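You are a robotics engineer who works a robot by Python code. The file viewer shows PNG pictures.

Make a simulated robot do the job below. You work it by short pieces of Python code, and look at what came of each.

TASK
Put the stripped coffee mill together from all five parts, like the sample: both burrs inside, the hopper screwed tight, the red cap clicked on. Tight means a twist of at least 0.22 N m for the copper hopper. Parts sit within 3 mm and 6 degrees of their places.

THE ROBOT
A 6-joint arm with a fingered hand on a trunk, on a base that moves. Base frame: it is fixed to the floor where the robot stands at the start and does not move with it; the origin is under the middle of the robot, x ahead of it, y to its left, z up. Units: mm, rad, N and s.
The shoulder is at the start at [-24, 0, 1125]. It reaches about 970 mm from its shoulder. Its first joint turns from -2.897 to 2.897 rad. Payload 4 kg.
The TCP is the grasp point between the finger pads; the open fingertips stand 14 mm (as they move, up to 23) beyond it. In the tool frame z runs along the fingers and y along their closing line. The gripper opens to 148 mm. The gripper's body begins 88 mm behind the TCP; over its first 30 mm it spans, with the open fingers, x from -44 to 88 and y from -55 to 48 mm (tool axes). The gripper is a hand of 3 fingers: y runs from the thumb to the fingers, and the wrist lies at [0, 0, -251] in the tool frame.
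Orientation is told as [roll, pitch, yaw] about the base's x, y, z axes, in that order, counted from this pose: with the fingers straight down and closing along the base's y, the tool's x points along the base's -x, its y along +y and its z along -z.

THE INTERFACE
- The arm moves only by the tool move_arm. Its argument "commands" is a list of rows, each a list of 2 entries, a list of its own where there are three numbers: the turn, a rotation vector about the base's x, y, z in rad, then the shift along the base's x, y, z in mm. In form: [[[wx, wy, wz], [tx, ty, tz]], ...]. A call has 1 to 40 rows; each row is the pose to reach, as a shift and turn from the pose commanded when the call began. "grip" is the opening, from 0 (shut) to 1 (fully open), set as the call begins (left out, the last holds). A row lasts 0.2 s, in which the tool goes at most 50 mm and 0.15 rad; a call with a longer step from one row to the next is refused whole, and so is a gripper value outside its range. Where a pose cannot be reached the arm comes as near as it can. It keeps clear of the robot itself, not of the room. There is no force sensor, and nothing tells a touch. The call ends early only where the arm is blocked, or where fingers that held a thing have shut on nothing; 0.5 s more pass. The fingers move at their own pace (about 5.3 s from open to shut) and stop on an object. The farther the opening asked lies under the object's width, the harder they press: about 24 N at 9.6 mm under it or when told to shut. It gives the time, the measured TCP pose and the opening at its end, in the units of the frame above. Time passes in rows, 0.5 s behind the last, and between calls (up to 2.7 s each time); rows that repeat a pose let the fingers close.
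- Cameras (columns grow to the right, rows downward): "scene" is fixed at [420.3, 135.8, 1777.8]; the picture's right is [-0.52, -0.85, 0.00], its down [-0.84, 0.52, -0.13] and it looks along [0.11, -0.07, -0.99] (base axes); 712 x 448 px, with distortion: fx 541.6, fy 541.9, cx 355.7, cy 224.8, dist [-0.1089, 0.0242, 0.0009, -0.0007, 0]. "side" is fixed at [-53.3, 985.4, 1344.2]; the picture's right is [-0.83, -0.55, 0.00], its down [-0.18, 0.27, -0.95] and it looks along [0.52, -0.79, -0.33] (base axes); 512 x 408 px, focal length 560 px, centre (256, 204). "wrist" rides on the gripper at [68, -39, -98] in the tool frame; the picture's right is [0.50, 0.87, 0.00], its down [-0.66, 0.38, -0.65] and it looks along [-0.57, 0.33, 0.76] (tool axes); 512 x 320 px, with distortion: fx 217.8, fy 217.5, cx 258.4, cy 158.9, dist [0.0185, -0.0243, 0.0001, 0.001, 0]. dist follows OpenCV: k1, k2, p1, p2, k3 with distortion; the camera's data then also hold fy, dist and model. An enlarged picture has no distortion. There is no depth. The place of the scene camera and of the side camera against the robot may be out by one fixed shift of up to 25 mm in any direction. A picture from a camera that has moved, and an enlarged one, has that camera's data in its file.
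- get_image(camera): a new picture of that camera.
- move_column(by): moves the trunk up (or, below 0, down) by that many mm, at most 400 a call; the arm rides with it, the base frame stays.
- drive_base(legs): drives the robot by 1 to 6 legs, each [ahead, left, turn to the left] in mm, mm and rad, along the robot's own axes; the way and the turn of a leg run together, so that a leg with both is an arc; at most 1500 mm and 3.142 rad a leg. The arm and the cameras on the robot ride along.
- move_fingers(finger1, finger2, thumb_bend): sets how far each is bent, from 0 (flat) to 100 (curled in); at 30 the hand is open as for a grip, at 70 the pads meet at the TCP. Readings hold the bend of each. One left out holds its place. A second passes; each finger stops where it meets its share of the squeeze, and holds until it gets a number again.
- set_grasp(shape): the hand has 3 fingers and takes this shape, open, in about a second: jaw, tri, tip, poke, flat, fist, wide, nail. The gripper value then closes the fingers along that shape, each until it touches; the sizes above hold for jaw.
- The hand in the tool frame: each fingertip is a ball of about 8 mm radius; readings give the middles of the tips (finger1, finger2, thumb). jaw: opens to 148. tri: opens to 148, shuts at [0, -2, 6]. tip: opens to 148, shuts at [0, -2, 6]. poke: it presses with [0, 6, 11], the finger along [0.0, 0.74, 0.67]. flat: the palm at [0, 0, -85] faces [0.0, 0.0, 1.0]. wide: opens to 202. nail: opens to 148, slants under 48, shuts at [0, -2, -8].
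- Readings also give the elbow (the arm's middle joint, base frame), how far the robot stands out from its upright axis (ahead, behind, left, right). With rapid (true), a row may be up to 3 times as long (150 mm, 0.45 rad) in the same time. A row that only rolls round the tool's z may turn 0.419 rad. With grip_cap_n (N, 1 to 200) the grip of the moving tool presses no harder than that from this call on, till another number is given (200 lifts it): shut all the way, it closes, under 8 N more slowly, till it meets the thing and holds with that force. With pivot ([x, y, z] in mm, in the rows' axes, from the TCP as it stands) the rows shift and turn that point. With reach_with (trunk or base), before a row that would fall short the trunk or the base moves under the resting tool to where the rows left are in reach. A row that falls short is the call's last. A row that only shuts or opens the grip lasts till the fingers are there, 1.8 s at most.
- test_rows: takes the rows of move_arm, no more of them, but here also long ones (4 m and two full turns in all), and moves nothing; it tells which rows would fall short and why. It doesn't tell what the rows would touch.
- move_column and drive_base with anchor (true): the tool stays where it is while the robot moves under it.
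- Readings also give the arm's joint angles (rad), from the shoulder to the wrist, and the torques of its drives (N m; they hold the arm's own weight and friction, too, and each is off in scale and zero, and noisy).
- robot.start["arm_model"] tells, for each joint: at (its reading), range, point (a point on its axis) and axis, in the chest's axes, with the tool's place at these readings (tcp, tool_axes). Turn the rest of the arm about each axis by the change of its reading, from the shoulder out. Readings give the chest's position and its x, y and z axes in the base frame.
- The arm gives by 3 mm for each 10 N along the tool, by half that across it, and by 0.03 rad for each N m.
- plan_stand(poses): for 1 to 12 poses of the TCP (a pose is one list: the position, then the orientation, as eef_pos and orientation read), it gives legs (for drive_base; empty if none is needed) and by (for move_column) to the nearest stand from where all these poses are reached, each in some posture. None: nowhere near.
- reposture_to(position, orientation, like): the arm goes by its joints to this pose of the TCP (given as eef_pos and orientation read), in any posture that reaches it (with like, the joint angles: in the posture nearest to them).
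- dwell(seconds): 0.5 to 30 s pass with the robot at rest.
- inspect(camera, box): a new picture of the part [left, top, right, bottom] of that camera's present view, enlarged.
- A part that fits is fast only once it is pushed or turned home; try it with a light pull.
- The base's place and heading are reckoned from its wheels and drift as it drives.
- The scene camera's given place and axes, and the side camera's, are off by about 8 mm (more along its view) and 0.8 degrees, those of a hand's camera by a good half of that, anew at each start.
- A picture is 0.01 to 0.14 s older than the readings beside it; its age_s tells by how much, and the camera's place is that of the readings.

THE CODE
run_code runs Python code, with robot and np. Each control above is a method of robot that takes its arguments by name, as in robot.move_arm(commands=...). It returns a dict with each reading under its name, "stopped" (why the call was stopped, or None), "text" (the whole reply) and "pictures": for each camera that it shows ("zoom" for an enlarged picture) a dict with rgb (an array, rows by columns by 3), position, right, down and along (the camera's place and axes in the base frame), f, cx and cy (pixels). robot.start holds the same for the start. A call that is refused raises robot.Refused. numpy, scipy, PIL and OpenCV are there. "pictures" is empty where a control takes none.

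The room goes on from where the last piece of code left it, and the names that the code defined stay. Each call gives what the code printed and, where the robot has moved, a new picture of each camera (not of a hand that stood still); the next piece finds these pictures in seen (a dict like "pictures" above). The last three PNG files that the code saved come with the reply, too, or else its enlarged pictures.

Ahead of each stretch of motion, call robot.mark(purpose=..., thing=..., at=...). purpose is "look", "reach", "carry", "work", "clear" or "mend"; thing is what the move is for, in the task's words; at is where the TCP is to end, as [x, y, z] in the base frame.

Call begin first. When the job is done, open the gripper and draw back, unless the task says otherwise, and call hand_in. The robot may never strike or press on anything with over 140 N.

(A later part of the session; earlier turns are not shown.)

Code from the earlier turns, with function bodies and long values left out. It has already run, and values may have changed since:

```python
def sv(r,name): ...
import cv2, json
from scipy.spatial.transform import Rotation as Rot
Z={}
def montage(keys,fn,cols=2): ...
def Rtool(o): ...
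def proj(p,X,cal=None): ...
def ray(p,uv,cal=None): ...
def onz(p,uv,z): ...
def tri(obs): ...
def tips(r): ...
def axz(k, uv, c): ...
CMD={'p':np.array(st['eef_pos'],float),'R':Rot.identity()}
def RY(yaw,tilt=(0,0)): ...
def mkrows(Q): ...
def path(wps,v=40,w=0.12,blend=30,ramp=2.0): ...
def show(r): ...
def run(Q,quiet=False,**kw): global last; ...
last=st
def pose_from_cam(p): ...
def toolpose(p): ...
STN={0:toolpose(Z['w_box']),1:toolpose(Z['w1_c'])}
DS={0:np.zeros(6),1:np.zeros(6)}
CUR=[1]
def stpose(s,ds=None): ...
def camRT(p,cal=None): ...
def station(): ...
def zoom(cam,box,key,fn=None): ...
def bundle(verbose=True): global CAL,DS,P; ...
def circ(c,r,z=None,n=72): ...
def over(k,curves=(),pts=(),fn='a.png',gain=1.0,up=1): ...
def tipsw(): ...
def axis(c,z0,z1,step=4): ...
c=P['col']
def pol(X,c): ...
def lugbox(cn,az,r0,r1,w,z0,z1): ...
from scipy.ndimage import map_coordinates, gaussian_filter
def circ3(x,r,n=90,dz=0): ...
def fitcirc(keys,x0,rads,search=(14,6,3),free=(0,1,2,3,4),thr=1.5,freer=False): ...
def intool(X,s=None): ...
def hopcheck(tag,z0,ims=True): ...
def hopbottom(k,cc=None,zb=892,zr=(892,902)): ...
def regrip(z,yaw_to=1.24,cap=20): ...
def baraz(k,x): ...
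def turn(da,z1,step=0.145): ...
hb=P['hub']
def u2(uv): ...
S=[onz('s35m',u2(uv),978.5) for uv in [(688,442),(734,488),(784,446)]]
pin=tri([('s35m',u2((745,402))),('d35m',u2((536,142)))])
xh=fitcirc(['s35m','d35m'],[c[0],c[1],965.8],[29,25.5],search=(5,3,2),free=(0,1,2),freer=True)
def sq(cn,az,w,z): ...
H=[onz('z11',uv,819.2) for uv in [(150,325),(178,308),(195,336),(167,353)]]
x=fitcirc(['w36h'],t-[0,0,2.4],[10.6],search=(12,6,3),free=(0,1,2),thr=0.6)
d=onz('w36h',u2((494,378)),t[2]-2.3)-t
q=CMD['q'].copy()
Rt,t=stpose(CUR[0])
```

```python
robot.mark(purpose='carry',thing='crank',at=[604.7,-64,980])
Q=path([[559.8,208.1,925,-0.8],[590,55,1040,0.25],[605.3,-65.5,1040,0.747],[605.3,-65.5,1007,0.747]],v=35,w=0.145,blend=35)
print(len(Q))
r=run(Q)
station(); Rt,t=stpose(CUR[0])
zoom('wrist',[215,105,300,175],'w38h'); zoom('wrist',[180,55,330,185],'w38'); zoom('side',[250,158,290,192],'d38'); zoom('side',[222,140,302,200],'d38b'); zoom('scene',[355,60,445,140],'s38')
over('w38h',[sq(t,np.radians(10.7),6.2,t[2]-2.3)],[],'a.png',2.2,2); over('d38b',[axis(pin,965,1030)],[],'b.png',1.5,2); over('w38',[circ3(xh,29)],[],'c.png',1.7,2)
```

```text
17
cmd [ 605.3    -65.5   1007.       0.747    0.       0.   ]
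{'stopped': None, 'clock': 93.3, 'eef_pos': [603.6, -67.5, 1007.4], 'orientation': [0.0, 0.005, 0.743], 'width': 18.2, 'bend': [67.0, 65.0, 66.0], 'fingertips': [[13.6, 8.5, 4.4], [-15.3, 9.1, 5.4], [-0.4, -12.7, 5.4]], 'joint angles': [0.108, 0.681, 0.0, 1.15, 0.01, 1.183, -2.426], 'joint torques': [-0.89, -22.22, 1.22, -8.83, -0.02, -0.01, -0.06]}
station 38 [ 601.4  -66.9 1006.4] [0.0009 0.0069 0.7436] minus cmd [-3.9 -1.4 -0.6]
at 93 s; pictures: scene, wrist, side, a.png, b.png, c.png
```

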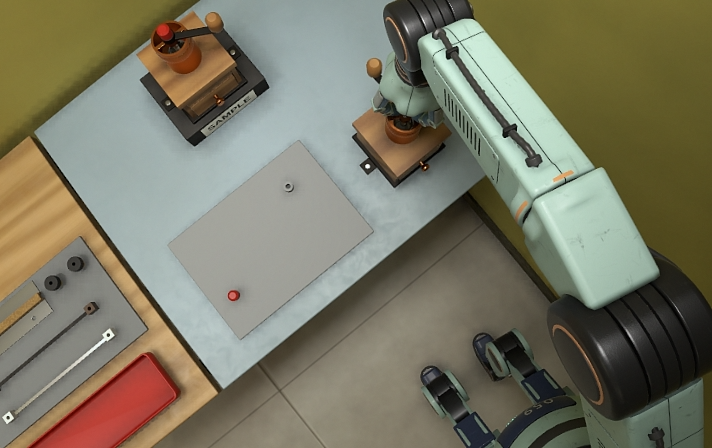

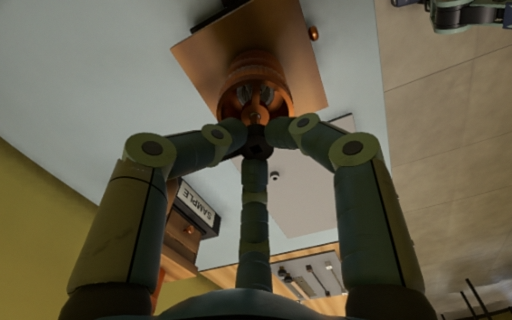

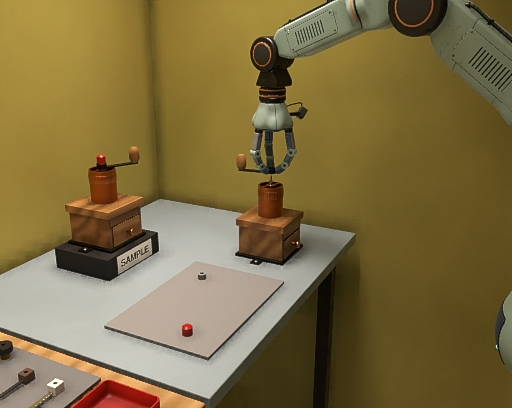

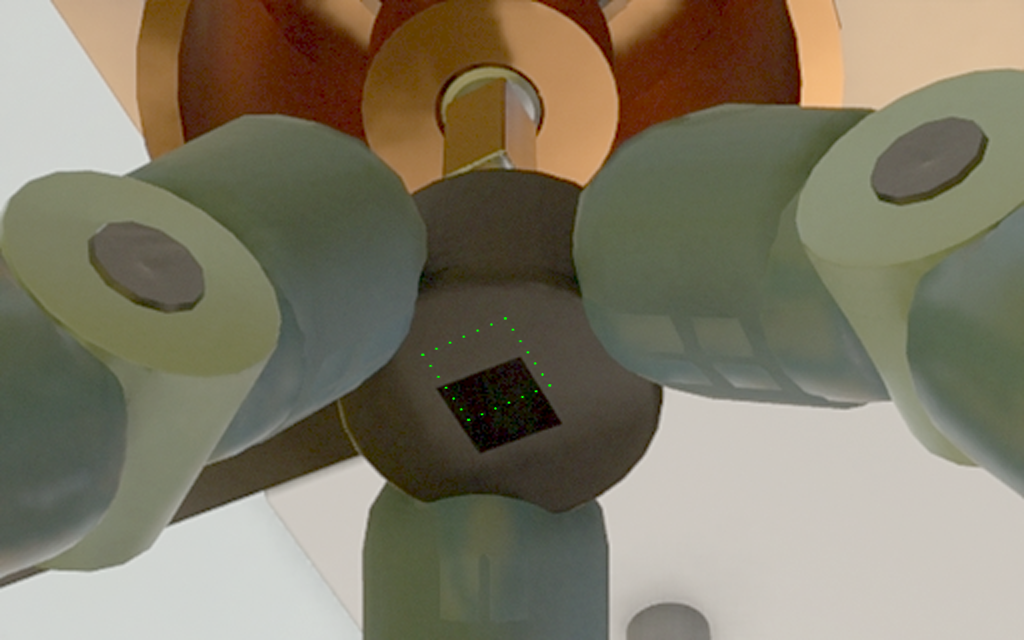

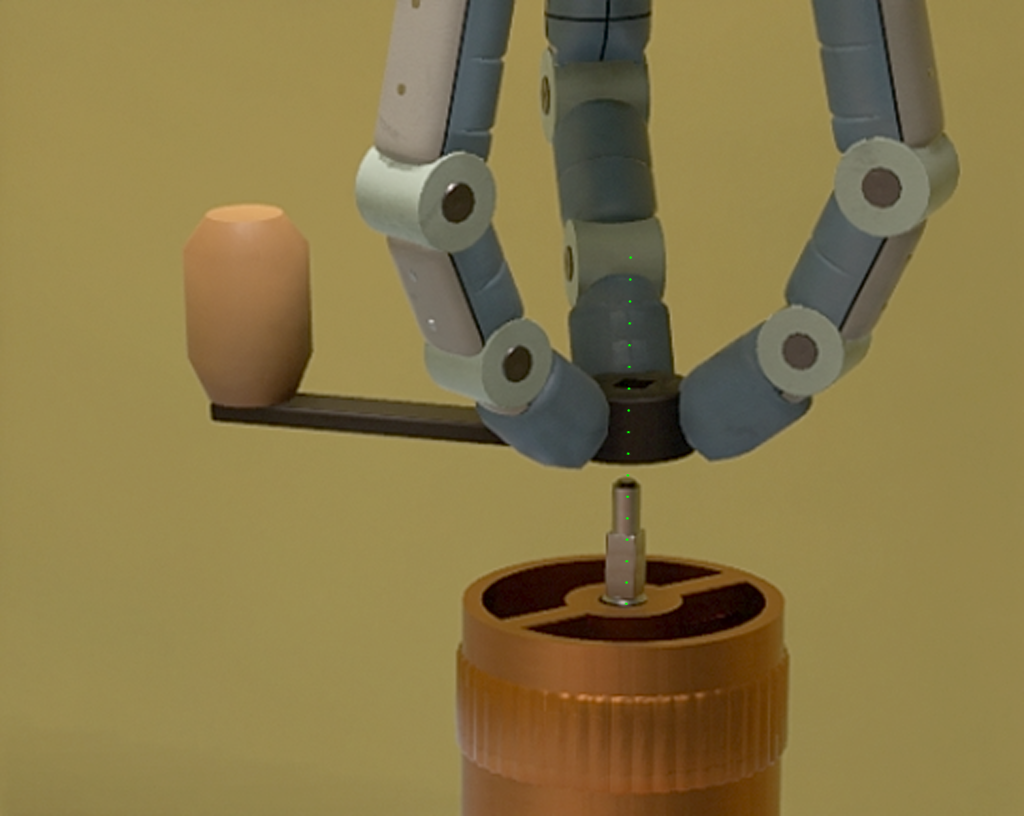

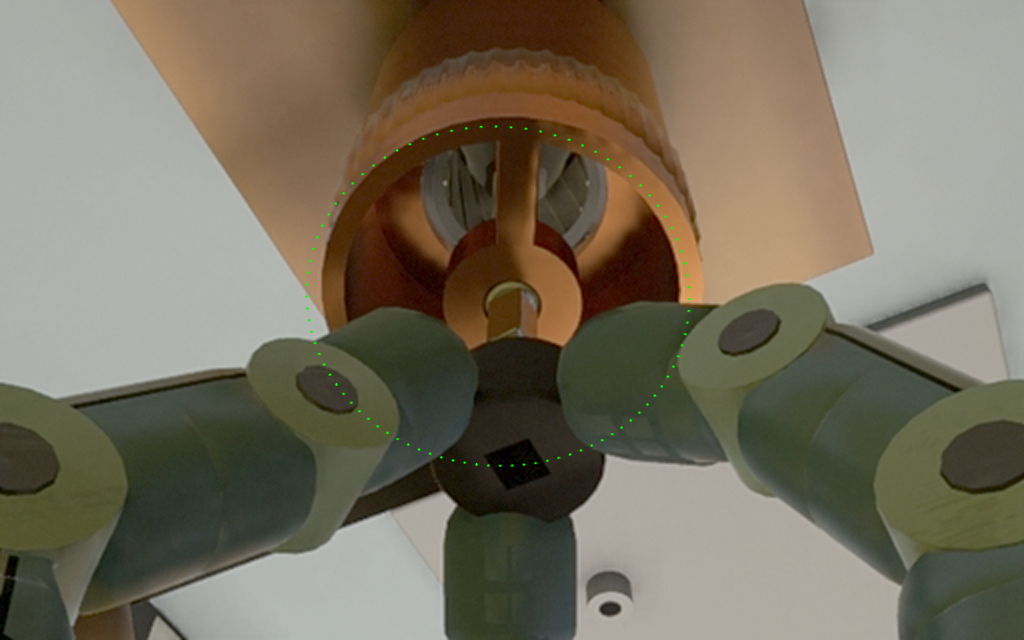

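```python
def anchor(k):
    s=Z[k]['stn']; DS[s]=np.zeros(6)
    Rm=Rtool(last['orientation']); DS[s][3:]=0.5*Rot.from_matrix(Rm@STN[s][0].T).as_rotvec()
    x0=xh[:3]+(STN[s][1]-(CMD['q'][:3]+[-0.7,-0.7,0]))
    x=fitcirc([k],x0,[28.95,25.5,10.45],search=(6,4,2),free=(0,1,2),thr=1.0); DS[s][:3]=xh[:3]-x[:3]
    print('true tcp',stpose(s)[1].round(2),'minus cmd',(stpose(s)[1]-CMD['q'][:3]).round(2))
anchor('w38')
zoom('scene',[355,50,395,85],'s38k'); zoom('side',[228,148,258,176],'d38k')
over('d38',[axis(pin,965,1030)],[],'a.png',2.0,2); over('s38k',[],[],'b.png',1.0,1); over('d38k',[],[],'c.png',1.2,1)
```

```text
fit [602.51 -64.24 964.66] tilt [0. 0.] r [28.95 25.5  10.45] inl 167 / 196
true tcp [ 603.74  -66.49 1007.55] minus cmd [-1.56 -0.99  0.55]
at 93 s; pictures: a.png, b.png, c.png
```

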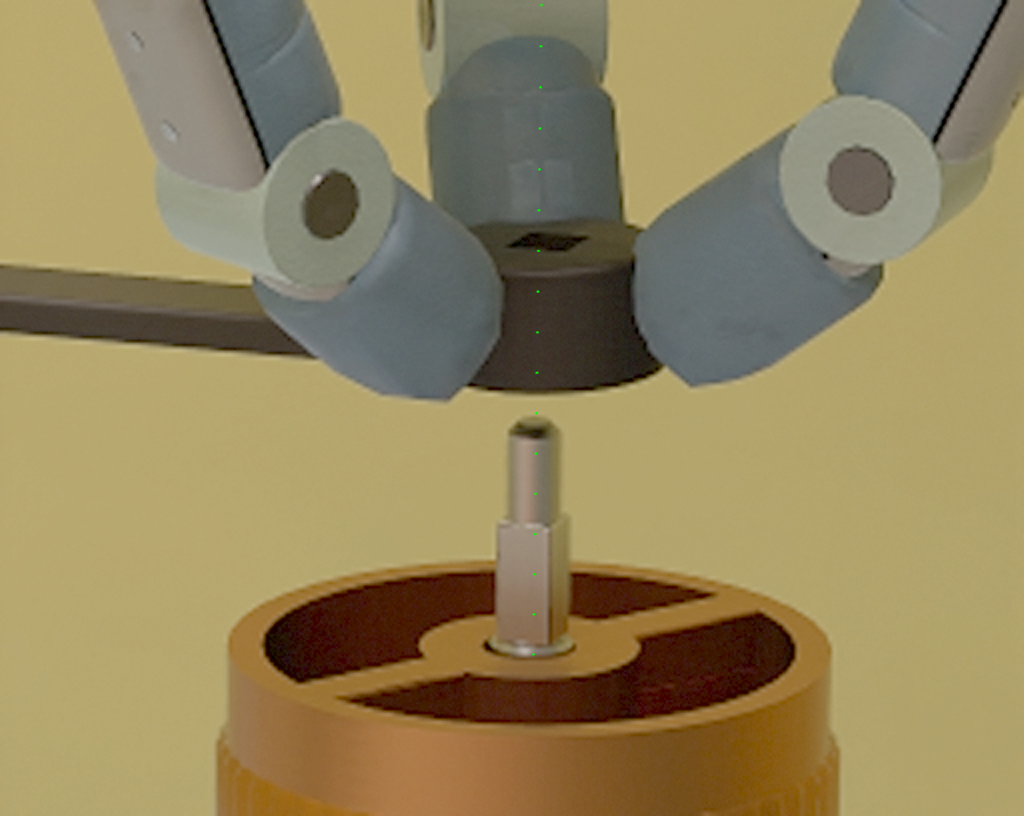

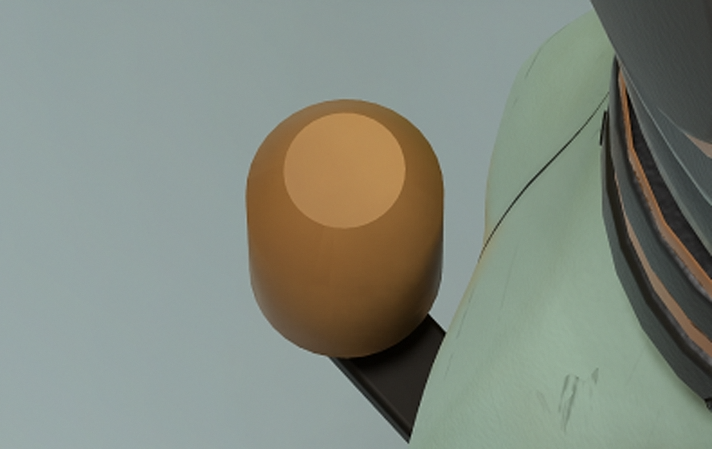

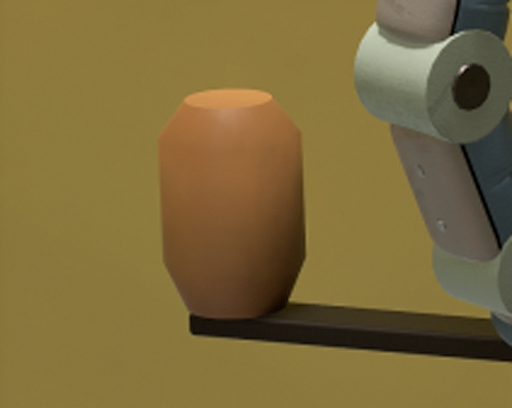

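```python
o=[('w38h',u2((500.5,405))),('d38',u2((547,242)))]; H0=tri(o); print('hub',H0.round(2),[(proj(k,H0)-uv).round(1) for k,uv in o])
o=[('s38k',(344.5,170.5)),('d38k',(228,99))]; K0=tri(o); print('knob',K0.round(2),[(proj(k,K0)-uv).round(1) for k,uv in o])
print('now',pol(K0,H0),(K0-H0)[2],' before',pol(P['knob'],hb),(P['knob']-hb)[2])
Hc=[onz('w38h',u2(uv),H0[2]) for uv in [(437,388),(521,357),(562,424),(481,452)]]; print([pol(Hc[(i+1)%4],Hc[i]) for i in range(4)])
print('pin',pin)
def crankmodel(H,az,droop,roll):
    R=(Rot.from_euler('z',az)*Rot.from_euler('y',droop)*Rot.from_euler('x',roll)).as_matrix(); O=np.zeros(3); K=np.array([75.8,0,0])
    L=[circ(O,10.6,-0.3,36),circ(O,10.6,-11.7,36),sq(O,0,6.2,0),circ(K,7,26.3,24),circ(K,11,20,36),circ(K,11,0,36)]
    for y in (-6,6):
        for z in (-8.5,-11.5): L.append(np.linspace([10,y,z],[82,y,z],30))
    return [H+l@R.T for l in L]
dr=np.arctan2(26.3,75.8)-np.arctan2((K0-H0)[2],np.hypot(*(K0-H0)[:2])); az=np.arctan2(*(K0-H0)[1::-1]); print('droop',dr,'az',np.degrees(az))
M=crankmodel(H0,az,dr,0)
over('w38h',M+[axis(pin,965,990,2)],[],'a.png',2.2,2); over('s38k',M,[],'b.png',1.3,2); over('d38b',M,[],'c.png',1.5,2)
```

```text
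hub [ 603.58  -63.93 1006.02] [array([-0.1,  0.1]), array([0.1, 0.1])]
knob [ 679.56  -52.02 1028.67] [array([-1.1, -0.6]), array([0.9, 0.1])]
now (76.9, 8.9) 22.650574800035088  before (75.8, -90.7) 26.276825388204884
[(6.1, -173.0), (6.2, 98.7), (6.0, 6.3), (6.2, -80.1)]
pin [604.69006907 -64.04687841 988.10322904]
droop 0.04754562451868227 az 8.907036233717863
at 93 s; pictures: a.png, b.png, c.png
```

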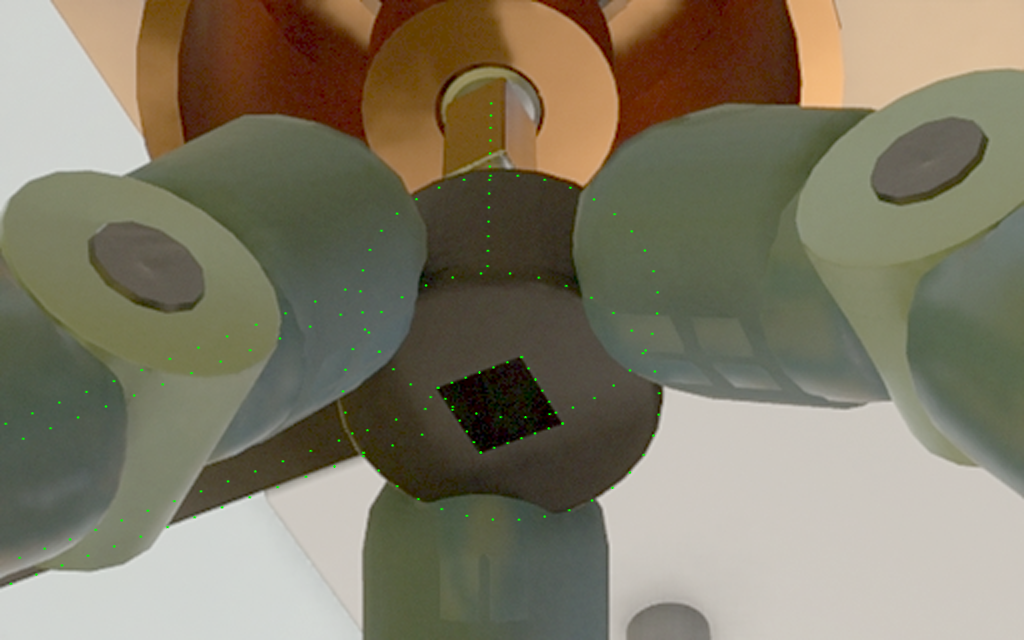

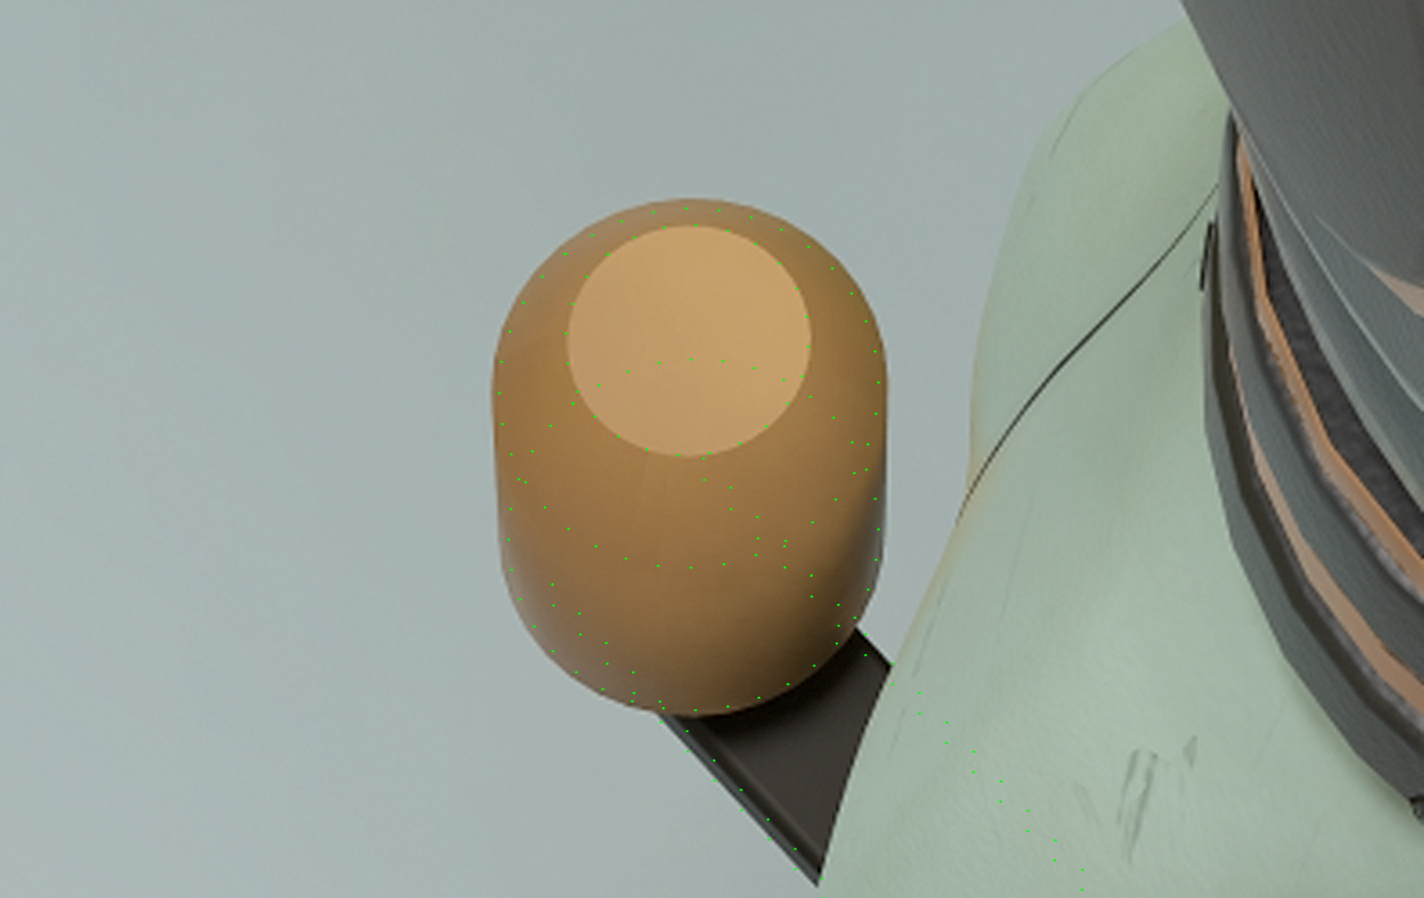

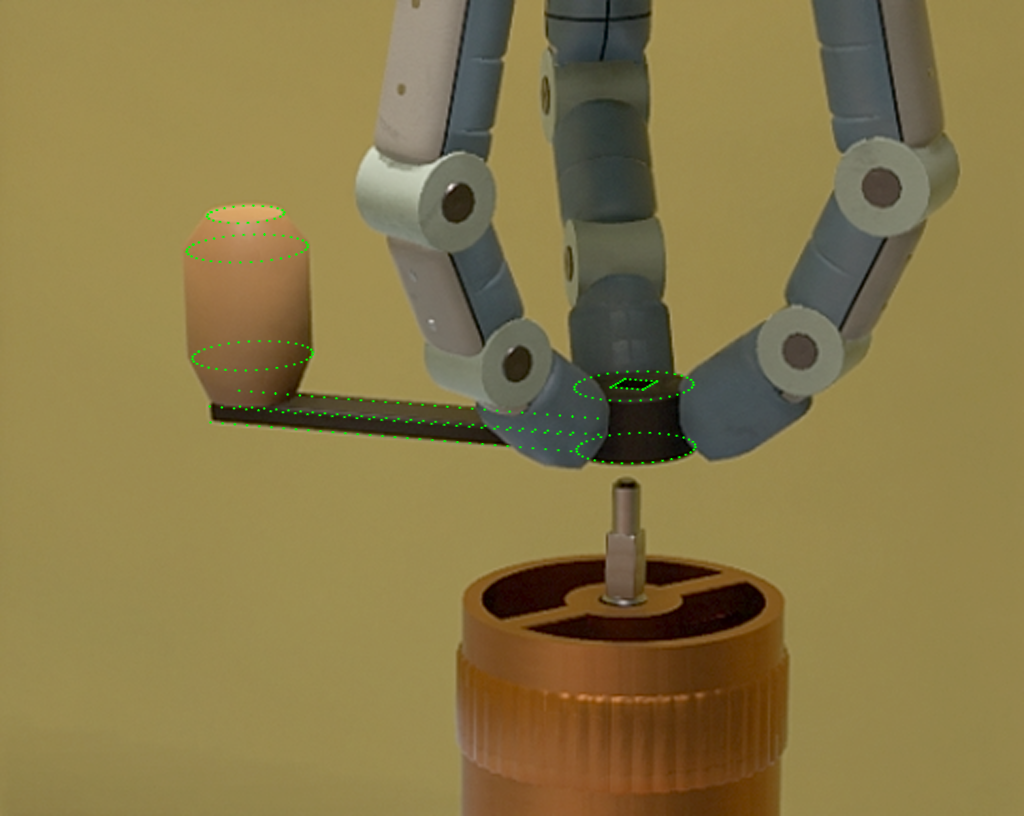

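```python
q=CMD['q'].copy(); q+=[1.1,0.0,-4.3,0.031,0.0074,-0.046]
r=run(path([q],v=3,w=0.04,ramp=0.5))
station()
def crankpics(tag):
    zoom('wrist',[215,105,300,175],'w%sh'%tag); zoom('wrist',[175,60,335,195],'w'+tag); zoom('side',[250,162,290,196],'d'+tag); zoom('side',[228,150,258,182],'d%sk'%tag); zoom('scene',[355,52,395,90],'s%sk'%tag)
    anchor('w'+tag)
def crankpose(tag):
    Rt,t=stpose(CUR[0]); Hp=t+Rt@HT0; Kp=t+Rt@KT0
    def cen(k,rad):
        im=gaussian_filter(Z[k]['rgb'].astype(float).sum(2),1.0); u=proj(k,Hp); yy,xx=np.mgrid[:im.shape[0],:im.shape[1]]
        m=np.zeros(im.shape,np.uint8); cv2.fillPoly(m,[np.round(proj(k,circ(Hp,rad))).astype(np.int32)],1); m=m>0
        th=(np.percentile(im[m],4)+np.percentile(im[m],60))/2; mm=m&(im<th); return (xx[mm].mean(),yy[mm].mean())
    o=[('w%sh'%tag,cen('w%sh'%tag,6.5)),('d'+tag,cen('d'+tag,8))]; H=tri(o)
    K=fitcirc(['s%sk'%tag,'d%sk'%tag],Kp,[7.05],search=(14,7,3),free=(0,1,2))[:3]
    dr=np.arctan2(26.3,75.8)-np.arctan2((K-H)[2],np.hypot(*(K-H)[:2])); az=np.arctan2(*(K-H)[1::-1])
    print('hub',H.round(2),'pred',Hp.round(2),[(proj(k,H)-uv).round(1) for k,uv in o],'droop',round(dr,4),'az',np.degrees(az).round(1))
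    return H,az,dr
HT0=intool(H0,38); KT0=intool(K0,38)
crankpics('39'); H,az,dr=crankpose('39')
M=crankmodel(H,az,dr,0)
over('w39h',M+[axis(pin,965,990,2)],[],'a.png',2.2,2); over('d39',M+[axis(pin,965,1010,2)],[],'b.png',2,2); over('s39k',M,[],'c.png',1.3,1)
```

```text
cmd [ 606.4    -65.5   1002.7      0.778    0.007   -0.046]
{'stopped': None, 'clock': 94.3, 'eef_pos': [605.5, -67.4, 1002.5], 'orientation': [-0.031, -0.035, 0.776], 'width': 17.8, 'bend': [66.0, 65.0, 66.0], 'fingertips': [[13.0, 9.1, 4.5], [-15.3, 9.1, 5.4], [-0.4, -12.7, 5.4]], 'joint angles': [0.113, 0.653, 0.0, 1.215, 0.028, 1.096, -2.473], 'joint torques': [-1.22, -22.15, 1.04, -8.46, 0.02, -0.09, -0.05]}
station 39 [ 604.1  -66.7 1002.4] [-0.0295 -0.0362  0.7777] minus cmd [-2.3 -1.2 -0.3]
fit [603.13 -64.78 965.76] tilt [0. 0.] r [28.95 25.5  10.45] inl 155 / 178
true tcp [ 605.87  -65.81 1002.47] minus cmd [-0.53 -0.31 -0.23]
fit [ 679.94  -49.37 1027.9 ] tilt [0. 0.] r [7.05] inl 154 / 180
hub [ 606.57  -63.63 1001.09] pred [ 605.71  -63.24 1000.95] [array([ 2.1, -2.1]), array([-1.8, -1.1])] droop -0.0105 az 11.0
at 94 s; pictures: scene, wrist, side, a.png, b.png, c.png
```

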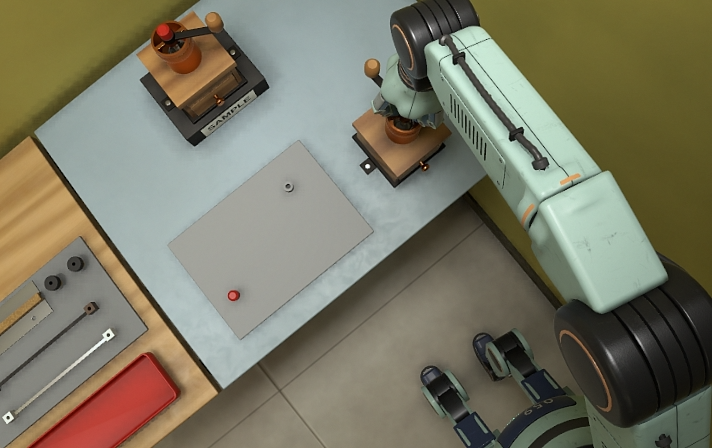

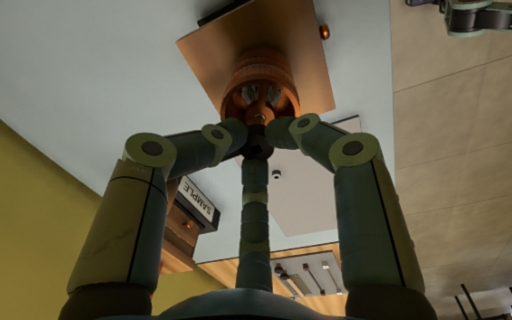

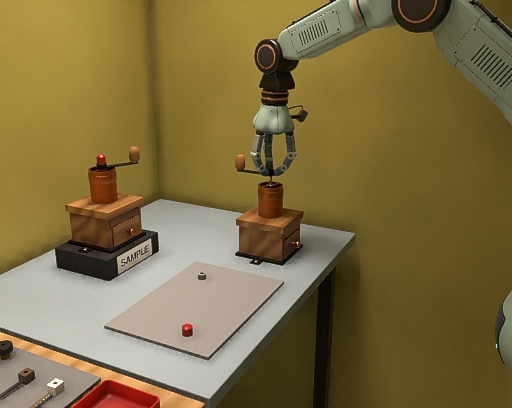

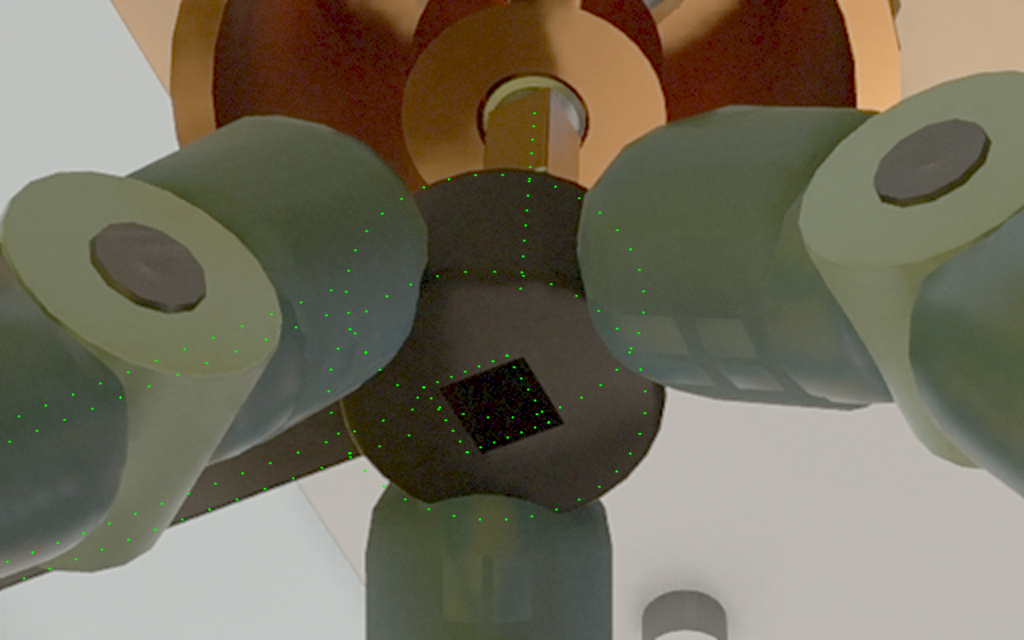

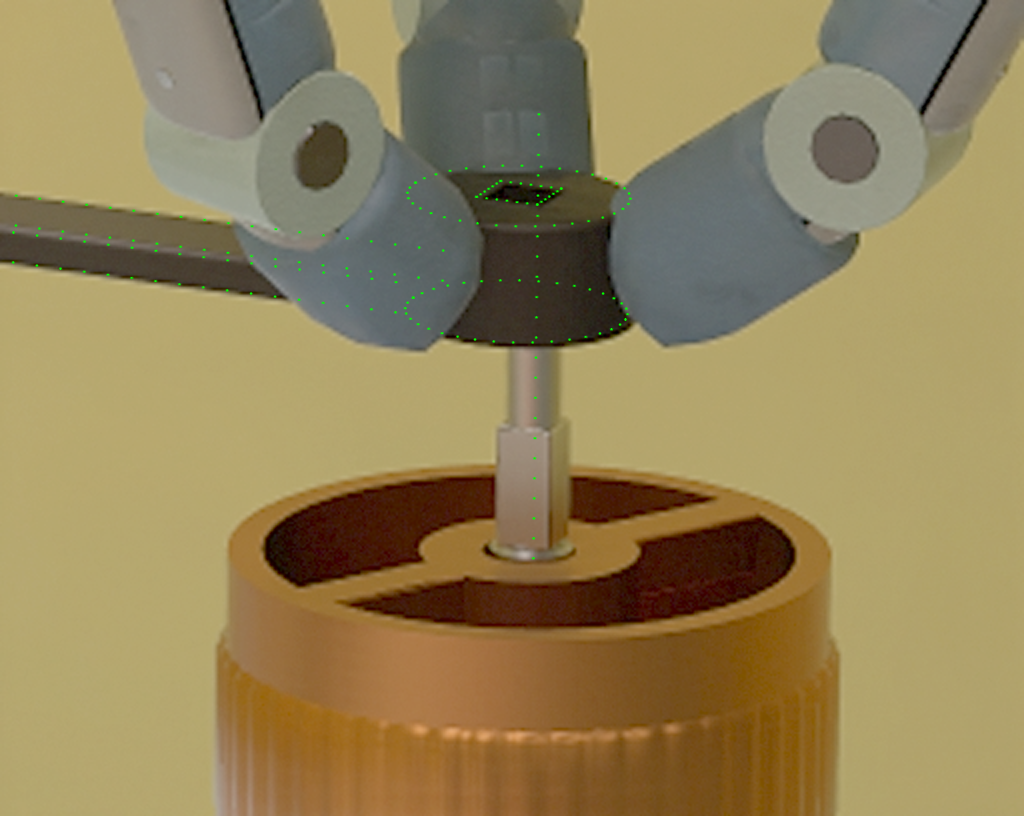

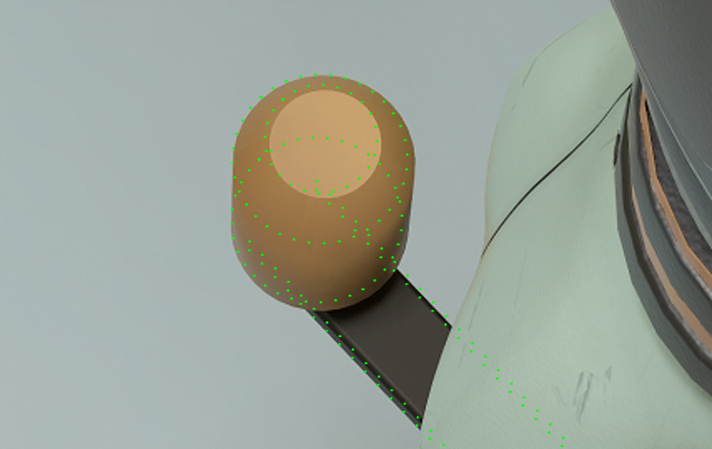

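```python
H=tri([('w39h',u2((502,405))),('d39',u2((522,193)))]); print(H)
q=CMD['q'].copy(); q[:2]+=0.85*(np.array([604.75,-64.0])-H[:2]); q[2]-=0.7
Q=[q+[0,0,-dz,0,0,0] for dz in (0,1.5,3.5,6,8)]
r=run(Q)
station(); crankpics('40'); H,az,dr=crankpose('40')
Rt,t=stpose(CUR[0]); M=crankmodel(t+Rt@HT0,az,dr,0)
over('w40h',M+[axis(pin,965,990,2)],[],'a.png',2.2,2); over('d40',M+[axis(pin,965,1010,2)],[],'b.png',2,2)
```

```text
[ 605.72047798  -63.23711431 1001.13075623]
cmd [605.575 -66.148 994.      0.778   0.007  -0.046]
{'stopped': None, 'clock': 95.6, 'eef_pos': [605.5, -68.7, 993.8], 'orientation': [-0.031, -0.035, 0.776], 'width': 17.8, 'bend': [66.0, 65.0, 66.0], 'fingertips': [[13.0, 9.1, 4.5], [-15.3, 9.1, 5.4], [-0.4, -12.7, 5.4]], 'joint angles': [0.115, 0.661, 0.0, 1.225, 0.028, 1.077, -2.473], 'joint torques': [-1.31, -22.5, 0.99, -8.37, 0.09, -0.17, -0.05]}
station 40 [604.3 -68.3 992.8] [-0.0285 -0.035   0.7781] minus cmd [-1.3 -2.2 -1.2]
fit [603.16 -65.33 964.6 ] tilt [0. 0.] r [28.95 25.5  10.45] inl 139 / 162
true tcp [605.97 -66.85 993.99] minus cmd [ 0.39 -0.7  -0.01]
fit [ 679.73  -50.1  1019.24] tilt [0. 0.] r [7.05] inl 146 / 180
hub [607.07 -64.63 992.26] pred [605.8  -64.28 992.46] [array([ 4.8, -4.9]), array([-4.1, -2.5])] droop -0.0152 az 11.3
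at 96 s; pictures: scene, wrist, side, a.png, b.png
```

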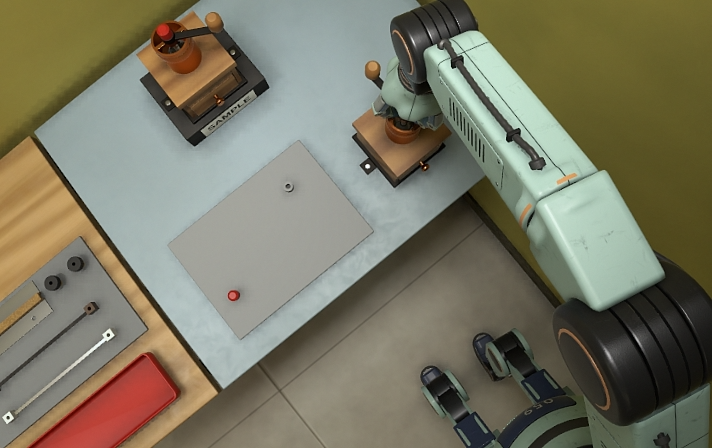

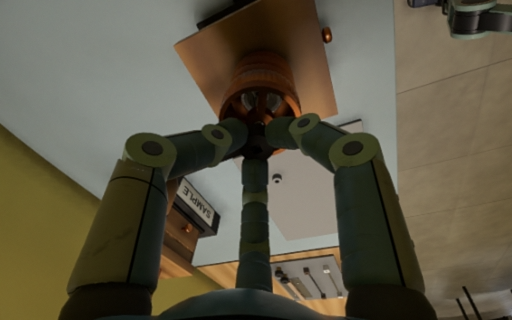

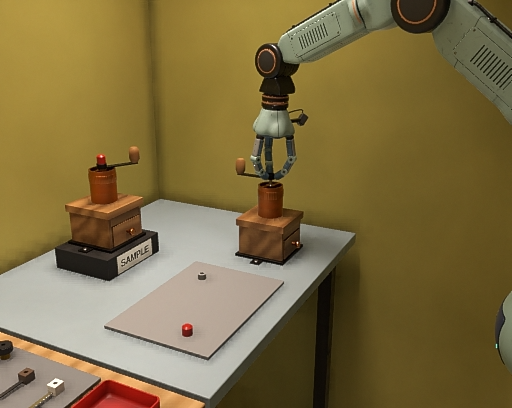

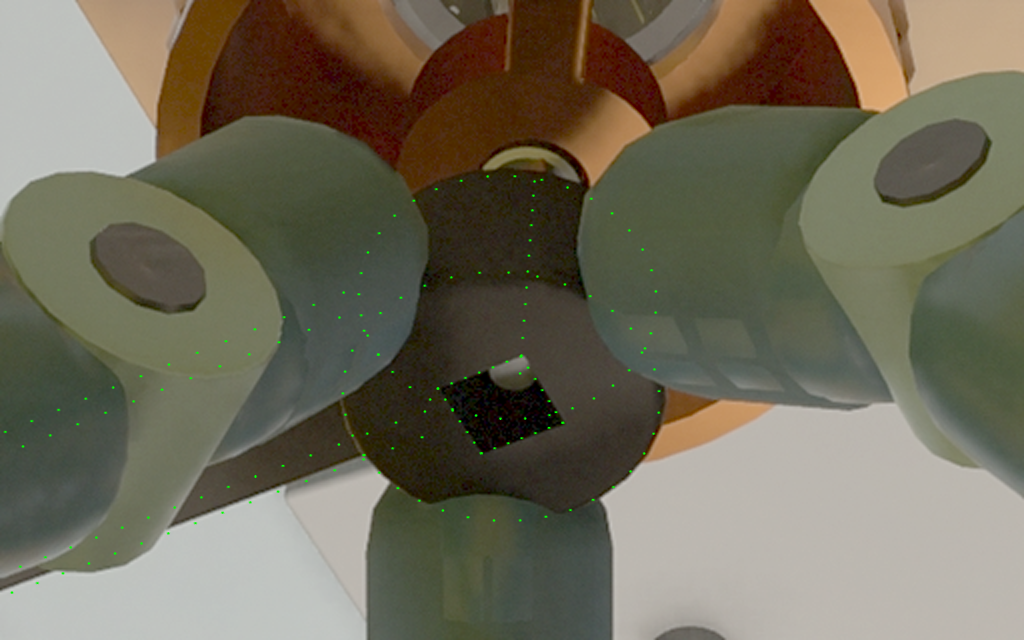

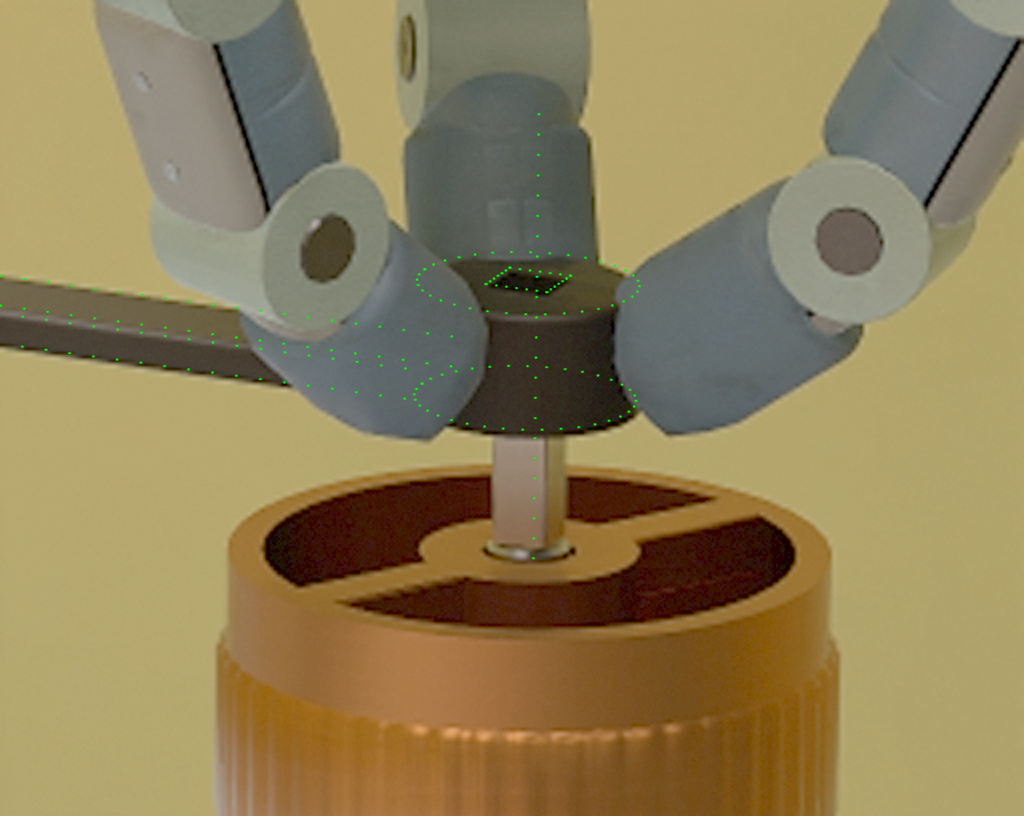

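```python
q=CMD['q'].copy(); q[:2]+=[-1.1,0.15]
Q=[q+[0,0,-dz,0,0,0] for dz in (0.7,2,4,7,10,12.5,13.8)]
r=run(Q)
station(); crankpics('41')
Rt,t=stpose(CUR[0]); print(t+Rt@HT0); M=crankmodel(t+Rt@HT0,np.radians(10.8),0,0)
zoom('side',[222,145,302,205],'d41b')
over('w41h',M,[],'a.png',2.2,2); over('d41',[],[],'b.png',2,2); over('d41b',crankmodel(np.array([604.75,-64,978.3]),np.radians(10.8),0,0),[],'c.png',1.5,2)
```

```text
cmd [604.475 -65.998 980.2     0.778   0.007  -0.046]
{'stopped': None, 'clock': 97.4, 'eef_pos': [604.5, -66.4, 980.9], 'orientation': [-0.031, -0.035, 0.776], 'width': 17.8, 'bend': [66.0, 65.0, 66.0], 'fingertips': [[13.4, 8.5, 4.9], [-15.3, 9.1, 5.4], [-0.4, -12.7, 5.4]], 'joint angles': [0.113, 0.672, 0.0, 1.248, 0.028, 1.044, -2.473], 'joint torques': [-1.24, -21.99, 1.0, -8.09, 0.13, 0.01, -0.11]}
station 41 [602.6 -66.4 980. ] [-0.0304 -0.0342  0.7769] minus cmd [-1.8 -0.4 -0.2]
fit [603.59 -64.49 965.37] tilt [0. 0.] r [28.95 25.5  10.45] inl 121 / 153
true tcp [603.91 -65.81 980.4 ] minus cmd [-0.57  0.18  0.2 ]
[603.74583255 -63.242789   978.86462582]
at 97 s; pictures: scene, wrist, side, a.png, b.png, c.png
```

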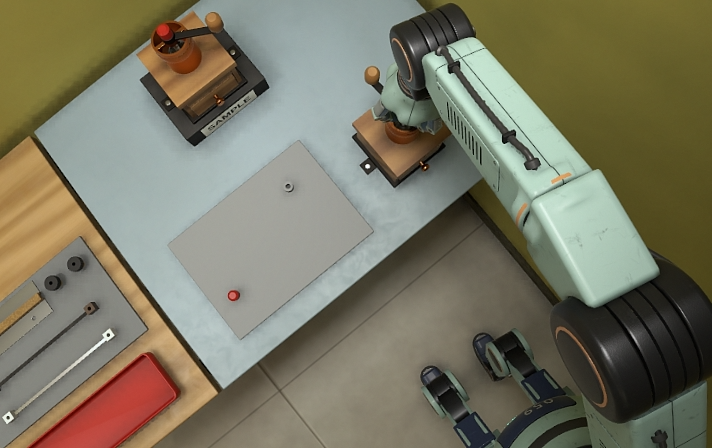

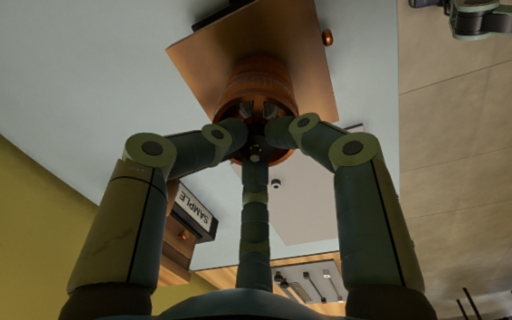

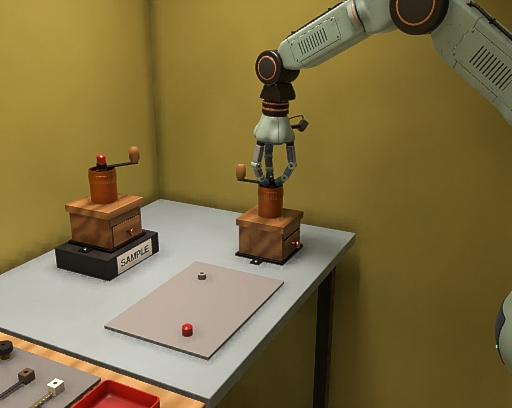

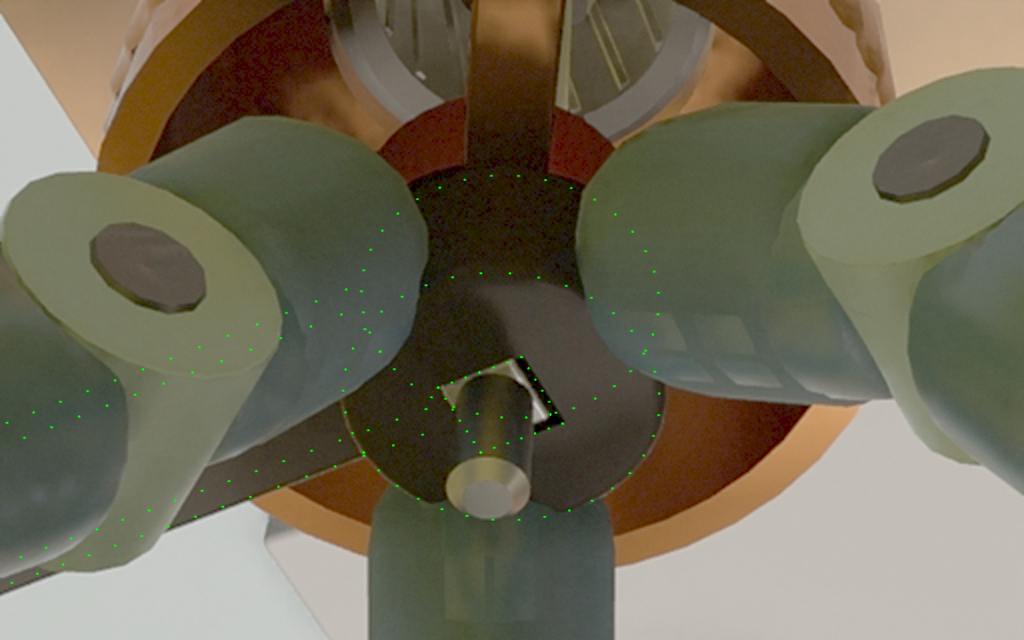

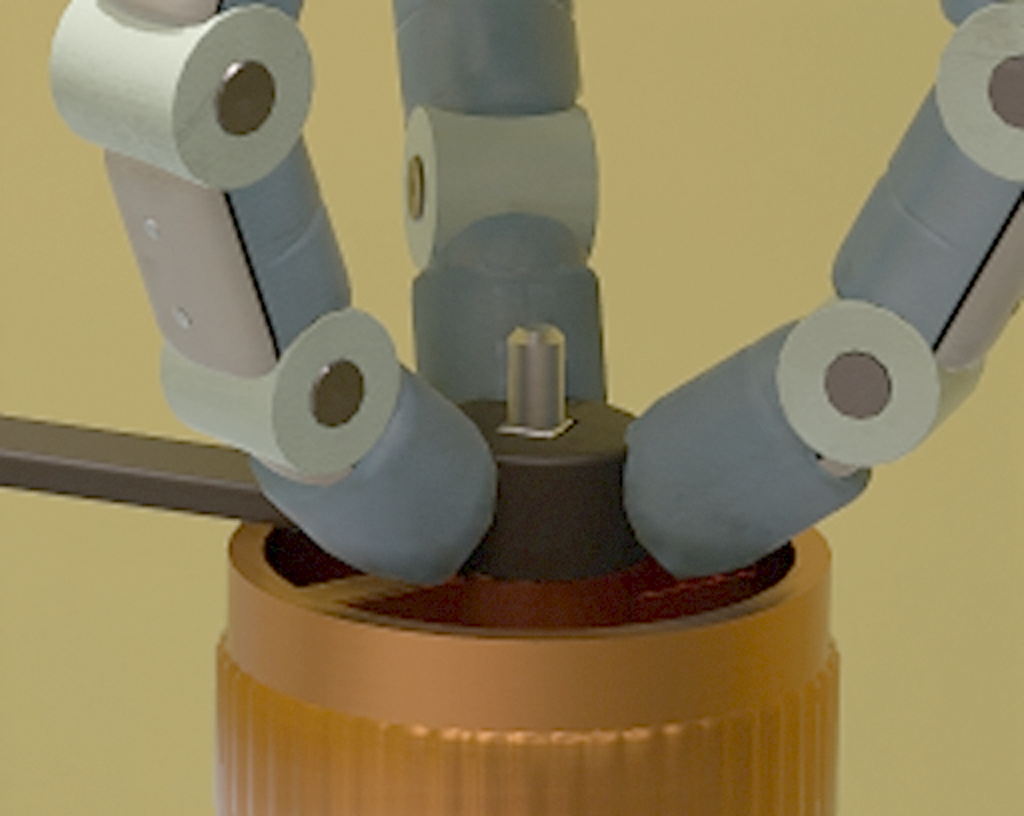

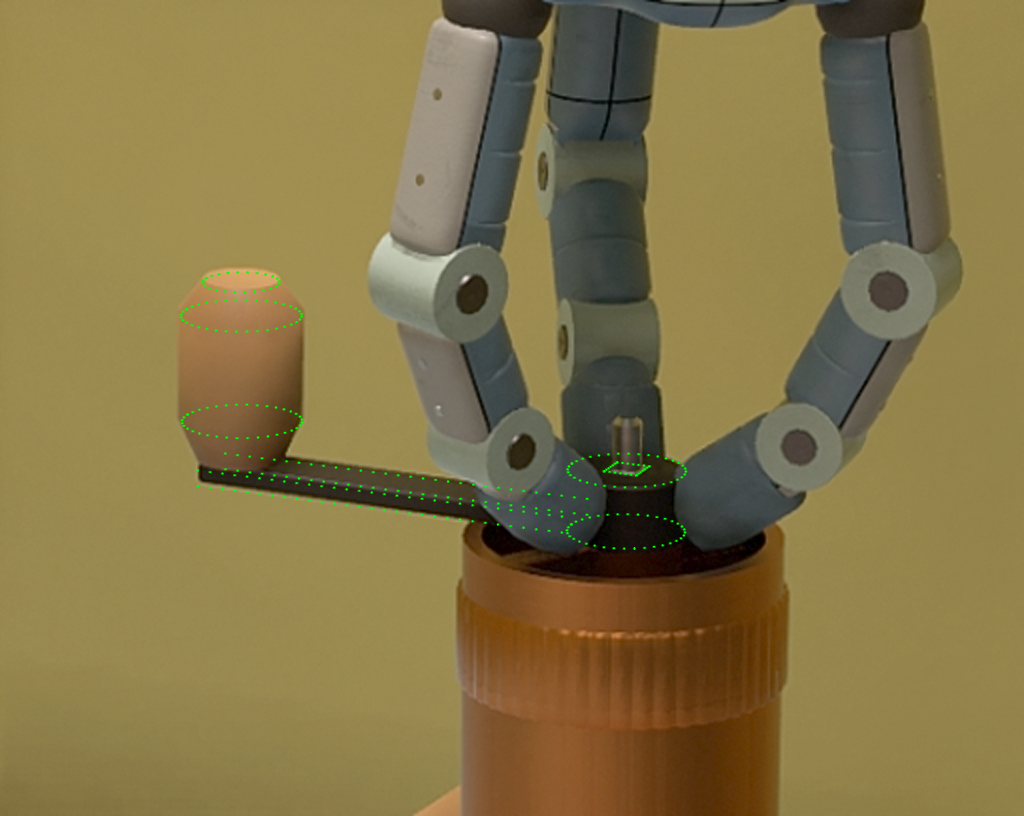

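```python
robot.mark(purpose='clear',thing='crank',at=[605,-65,1030])
q=CMD['q'].copy()
r=run([q],grip=0.25,quiet=True)
cp=P['cap']
robot.mark(purpose='reach',thing='red cap',at=[520.7,335.4,823])
Q=path([[604.5,-66,1055,0.778],[521.7,335.8,940,0.62,0,0],[521.7,335.8,853,0.62,0,0]],v=42,w=0.145,blend=45)
print(len(Q))
r=run(Q)
station()
zoom('wrist',[215,85,300,155],'w42'); zoom('side',[160,290,215,342],'d42'); zoom('side',[228,155,298,205],'d42m'); zoom('scene',[355,55,435,145],'s42m')
over('w42',[circ(cp,5,n=24)],[],'a.png',1.3,2); over('d42m',crankmodel(np.array([604.75,-64,978.3]),np.radians(10.8),0,0),[],'b.png',1.5,2); over('s42m',[],[],'c.png',1.3,2)
```

```text
16
cmd [521.7  335.8  853.     0.62   0.     0.  ]
{'stopped': None, 'clock': 102.1, 'eef_pos': [520.0, 334.6, 856.0], 'orientation': [0.002, -0.001, 0.615], 'width': 36.8, 'bend': [60.0, 60.0, 60.0], 'fingertips': [[23.2, 13.0, 5.8], [-22.3, 12.7, 6.6], [-0.1, -27.0, 6.6]], 'joint angles': [-0.552, 0.92, 0.0, 1.189, -0.087, 0.922, -1.587], 'joint torques': [-3.28, -23.8, 0.95, -7.41, 0.04, -0.04, -0.06]}
station 42 [520.2 334.8 853.7] [0.0024 0.0011 0.6167] minus cmd [-1.5 -1.   0.7]
at 102 s; pictures: scene, wrist, side, a.png, b.png, c.png
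```

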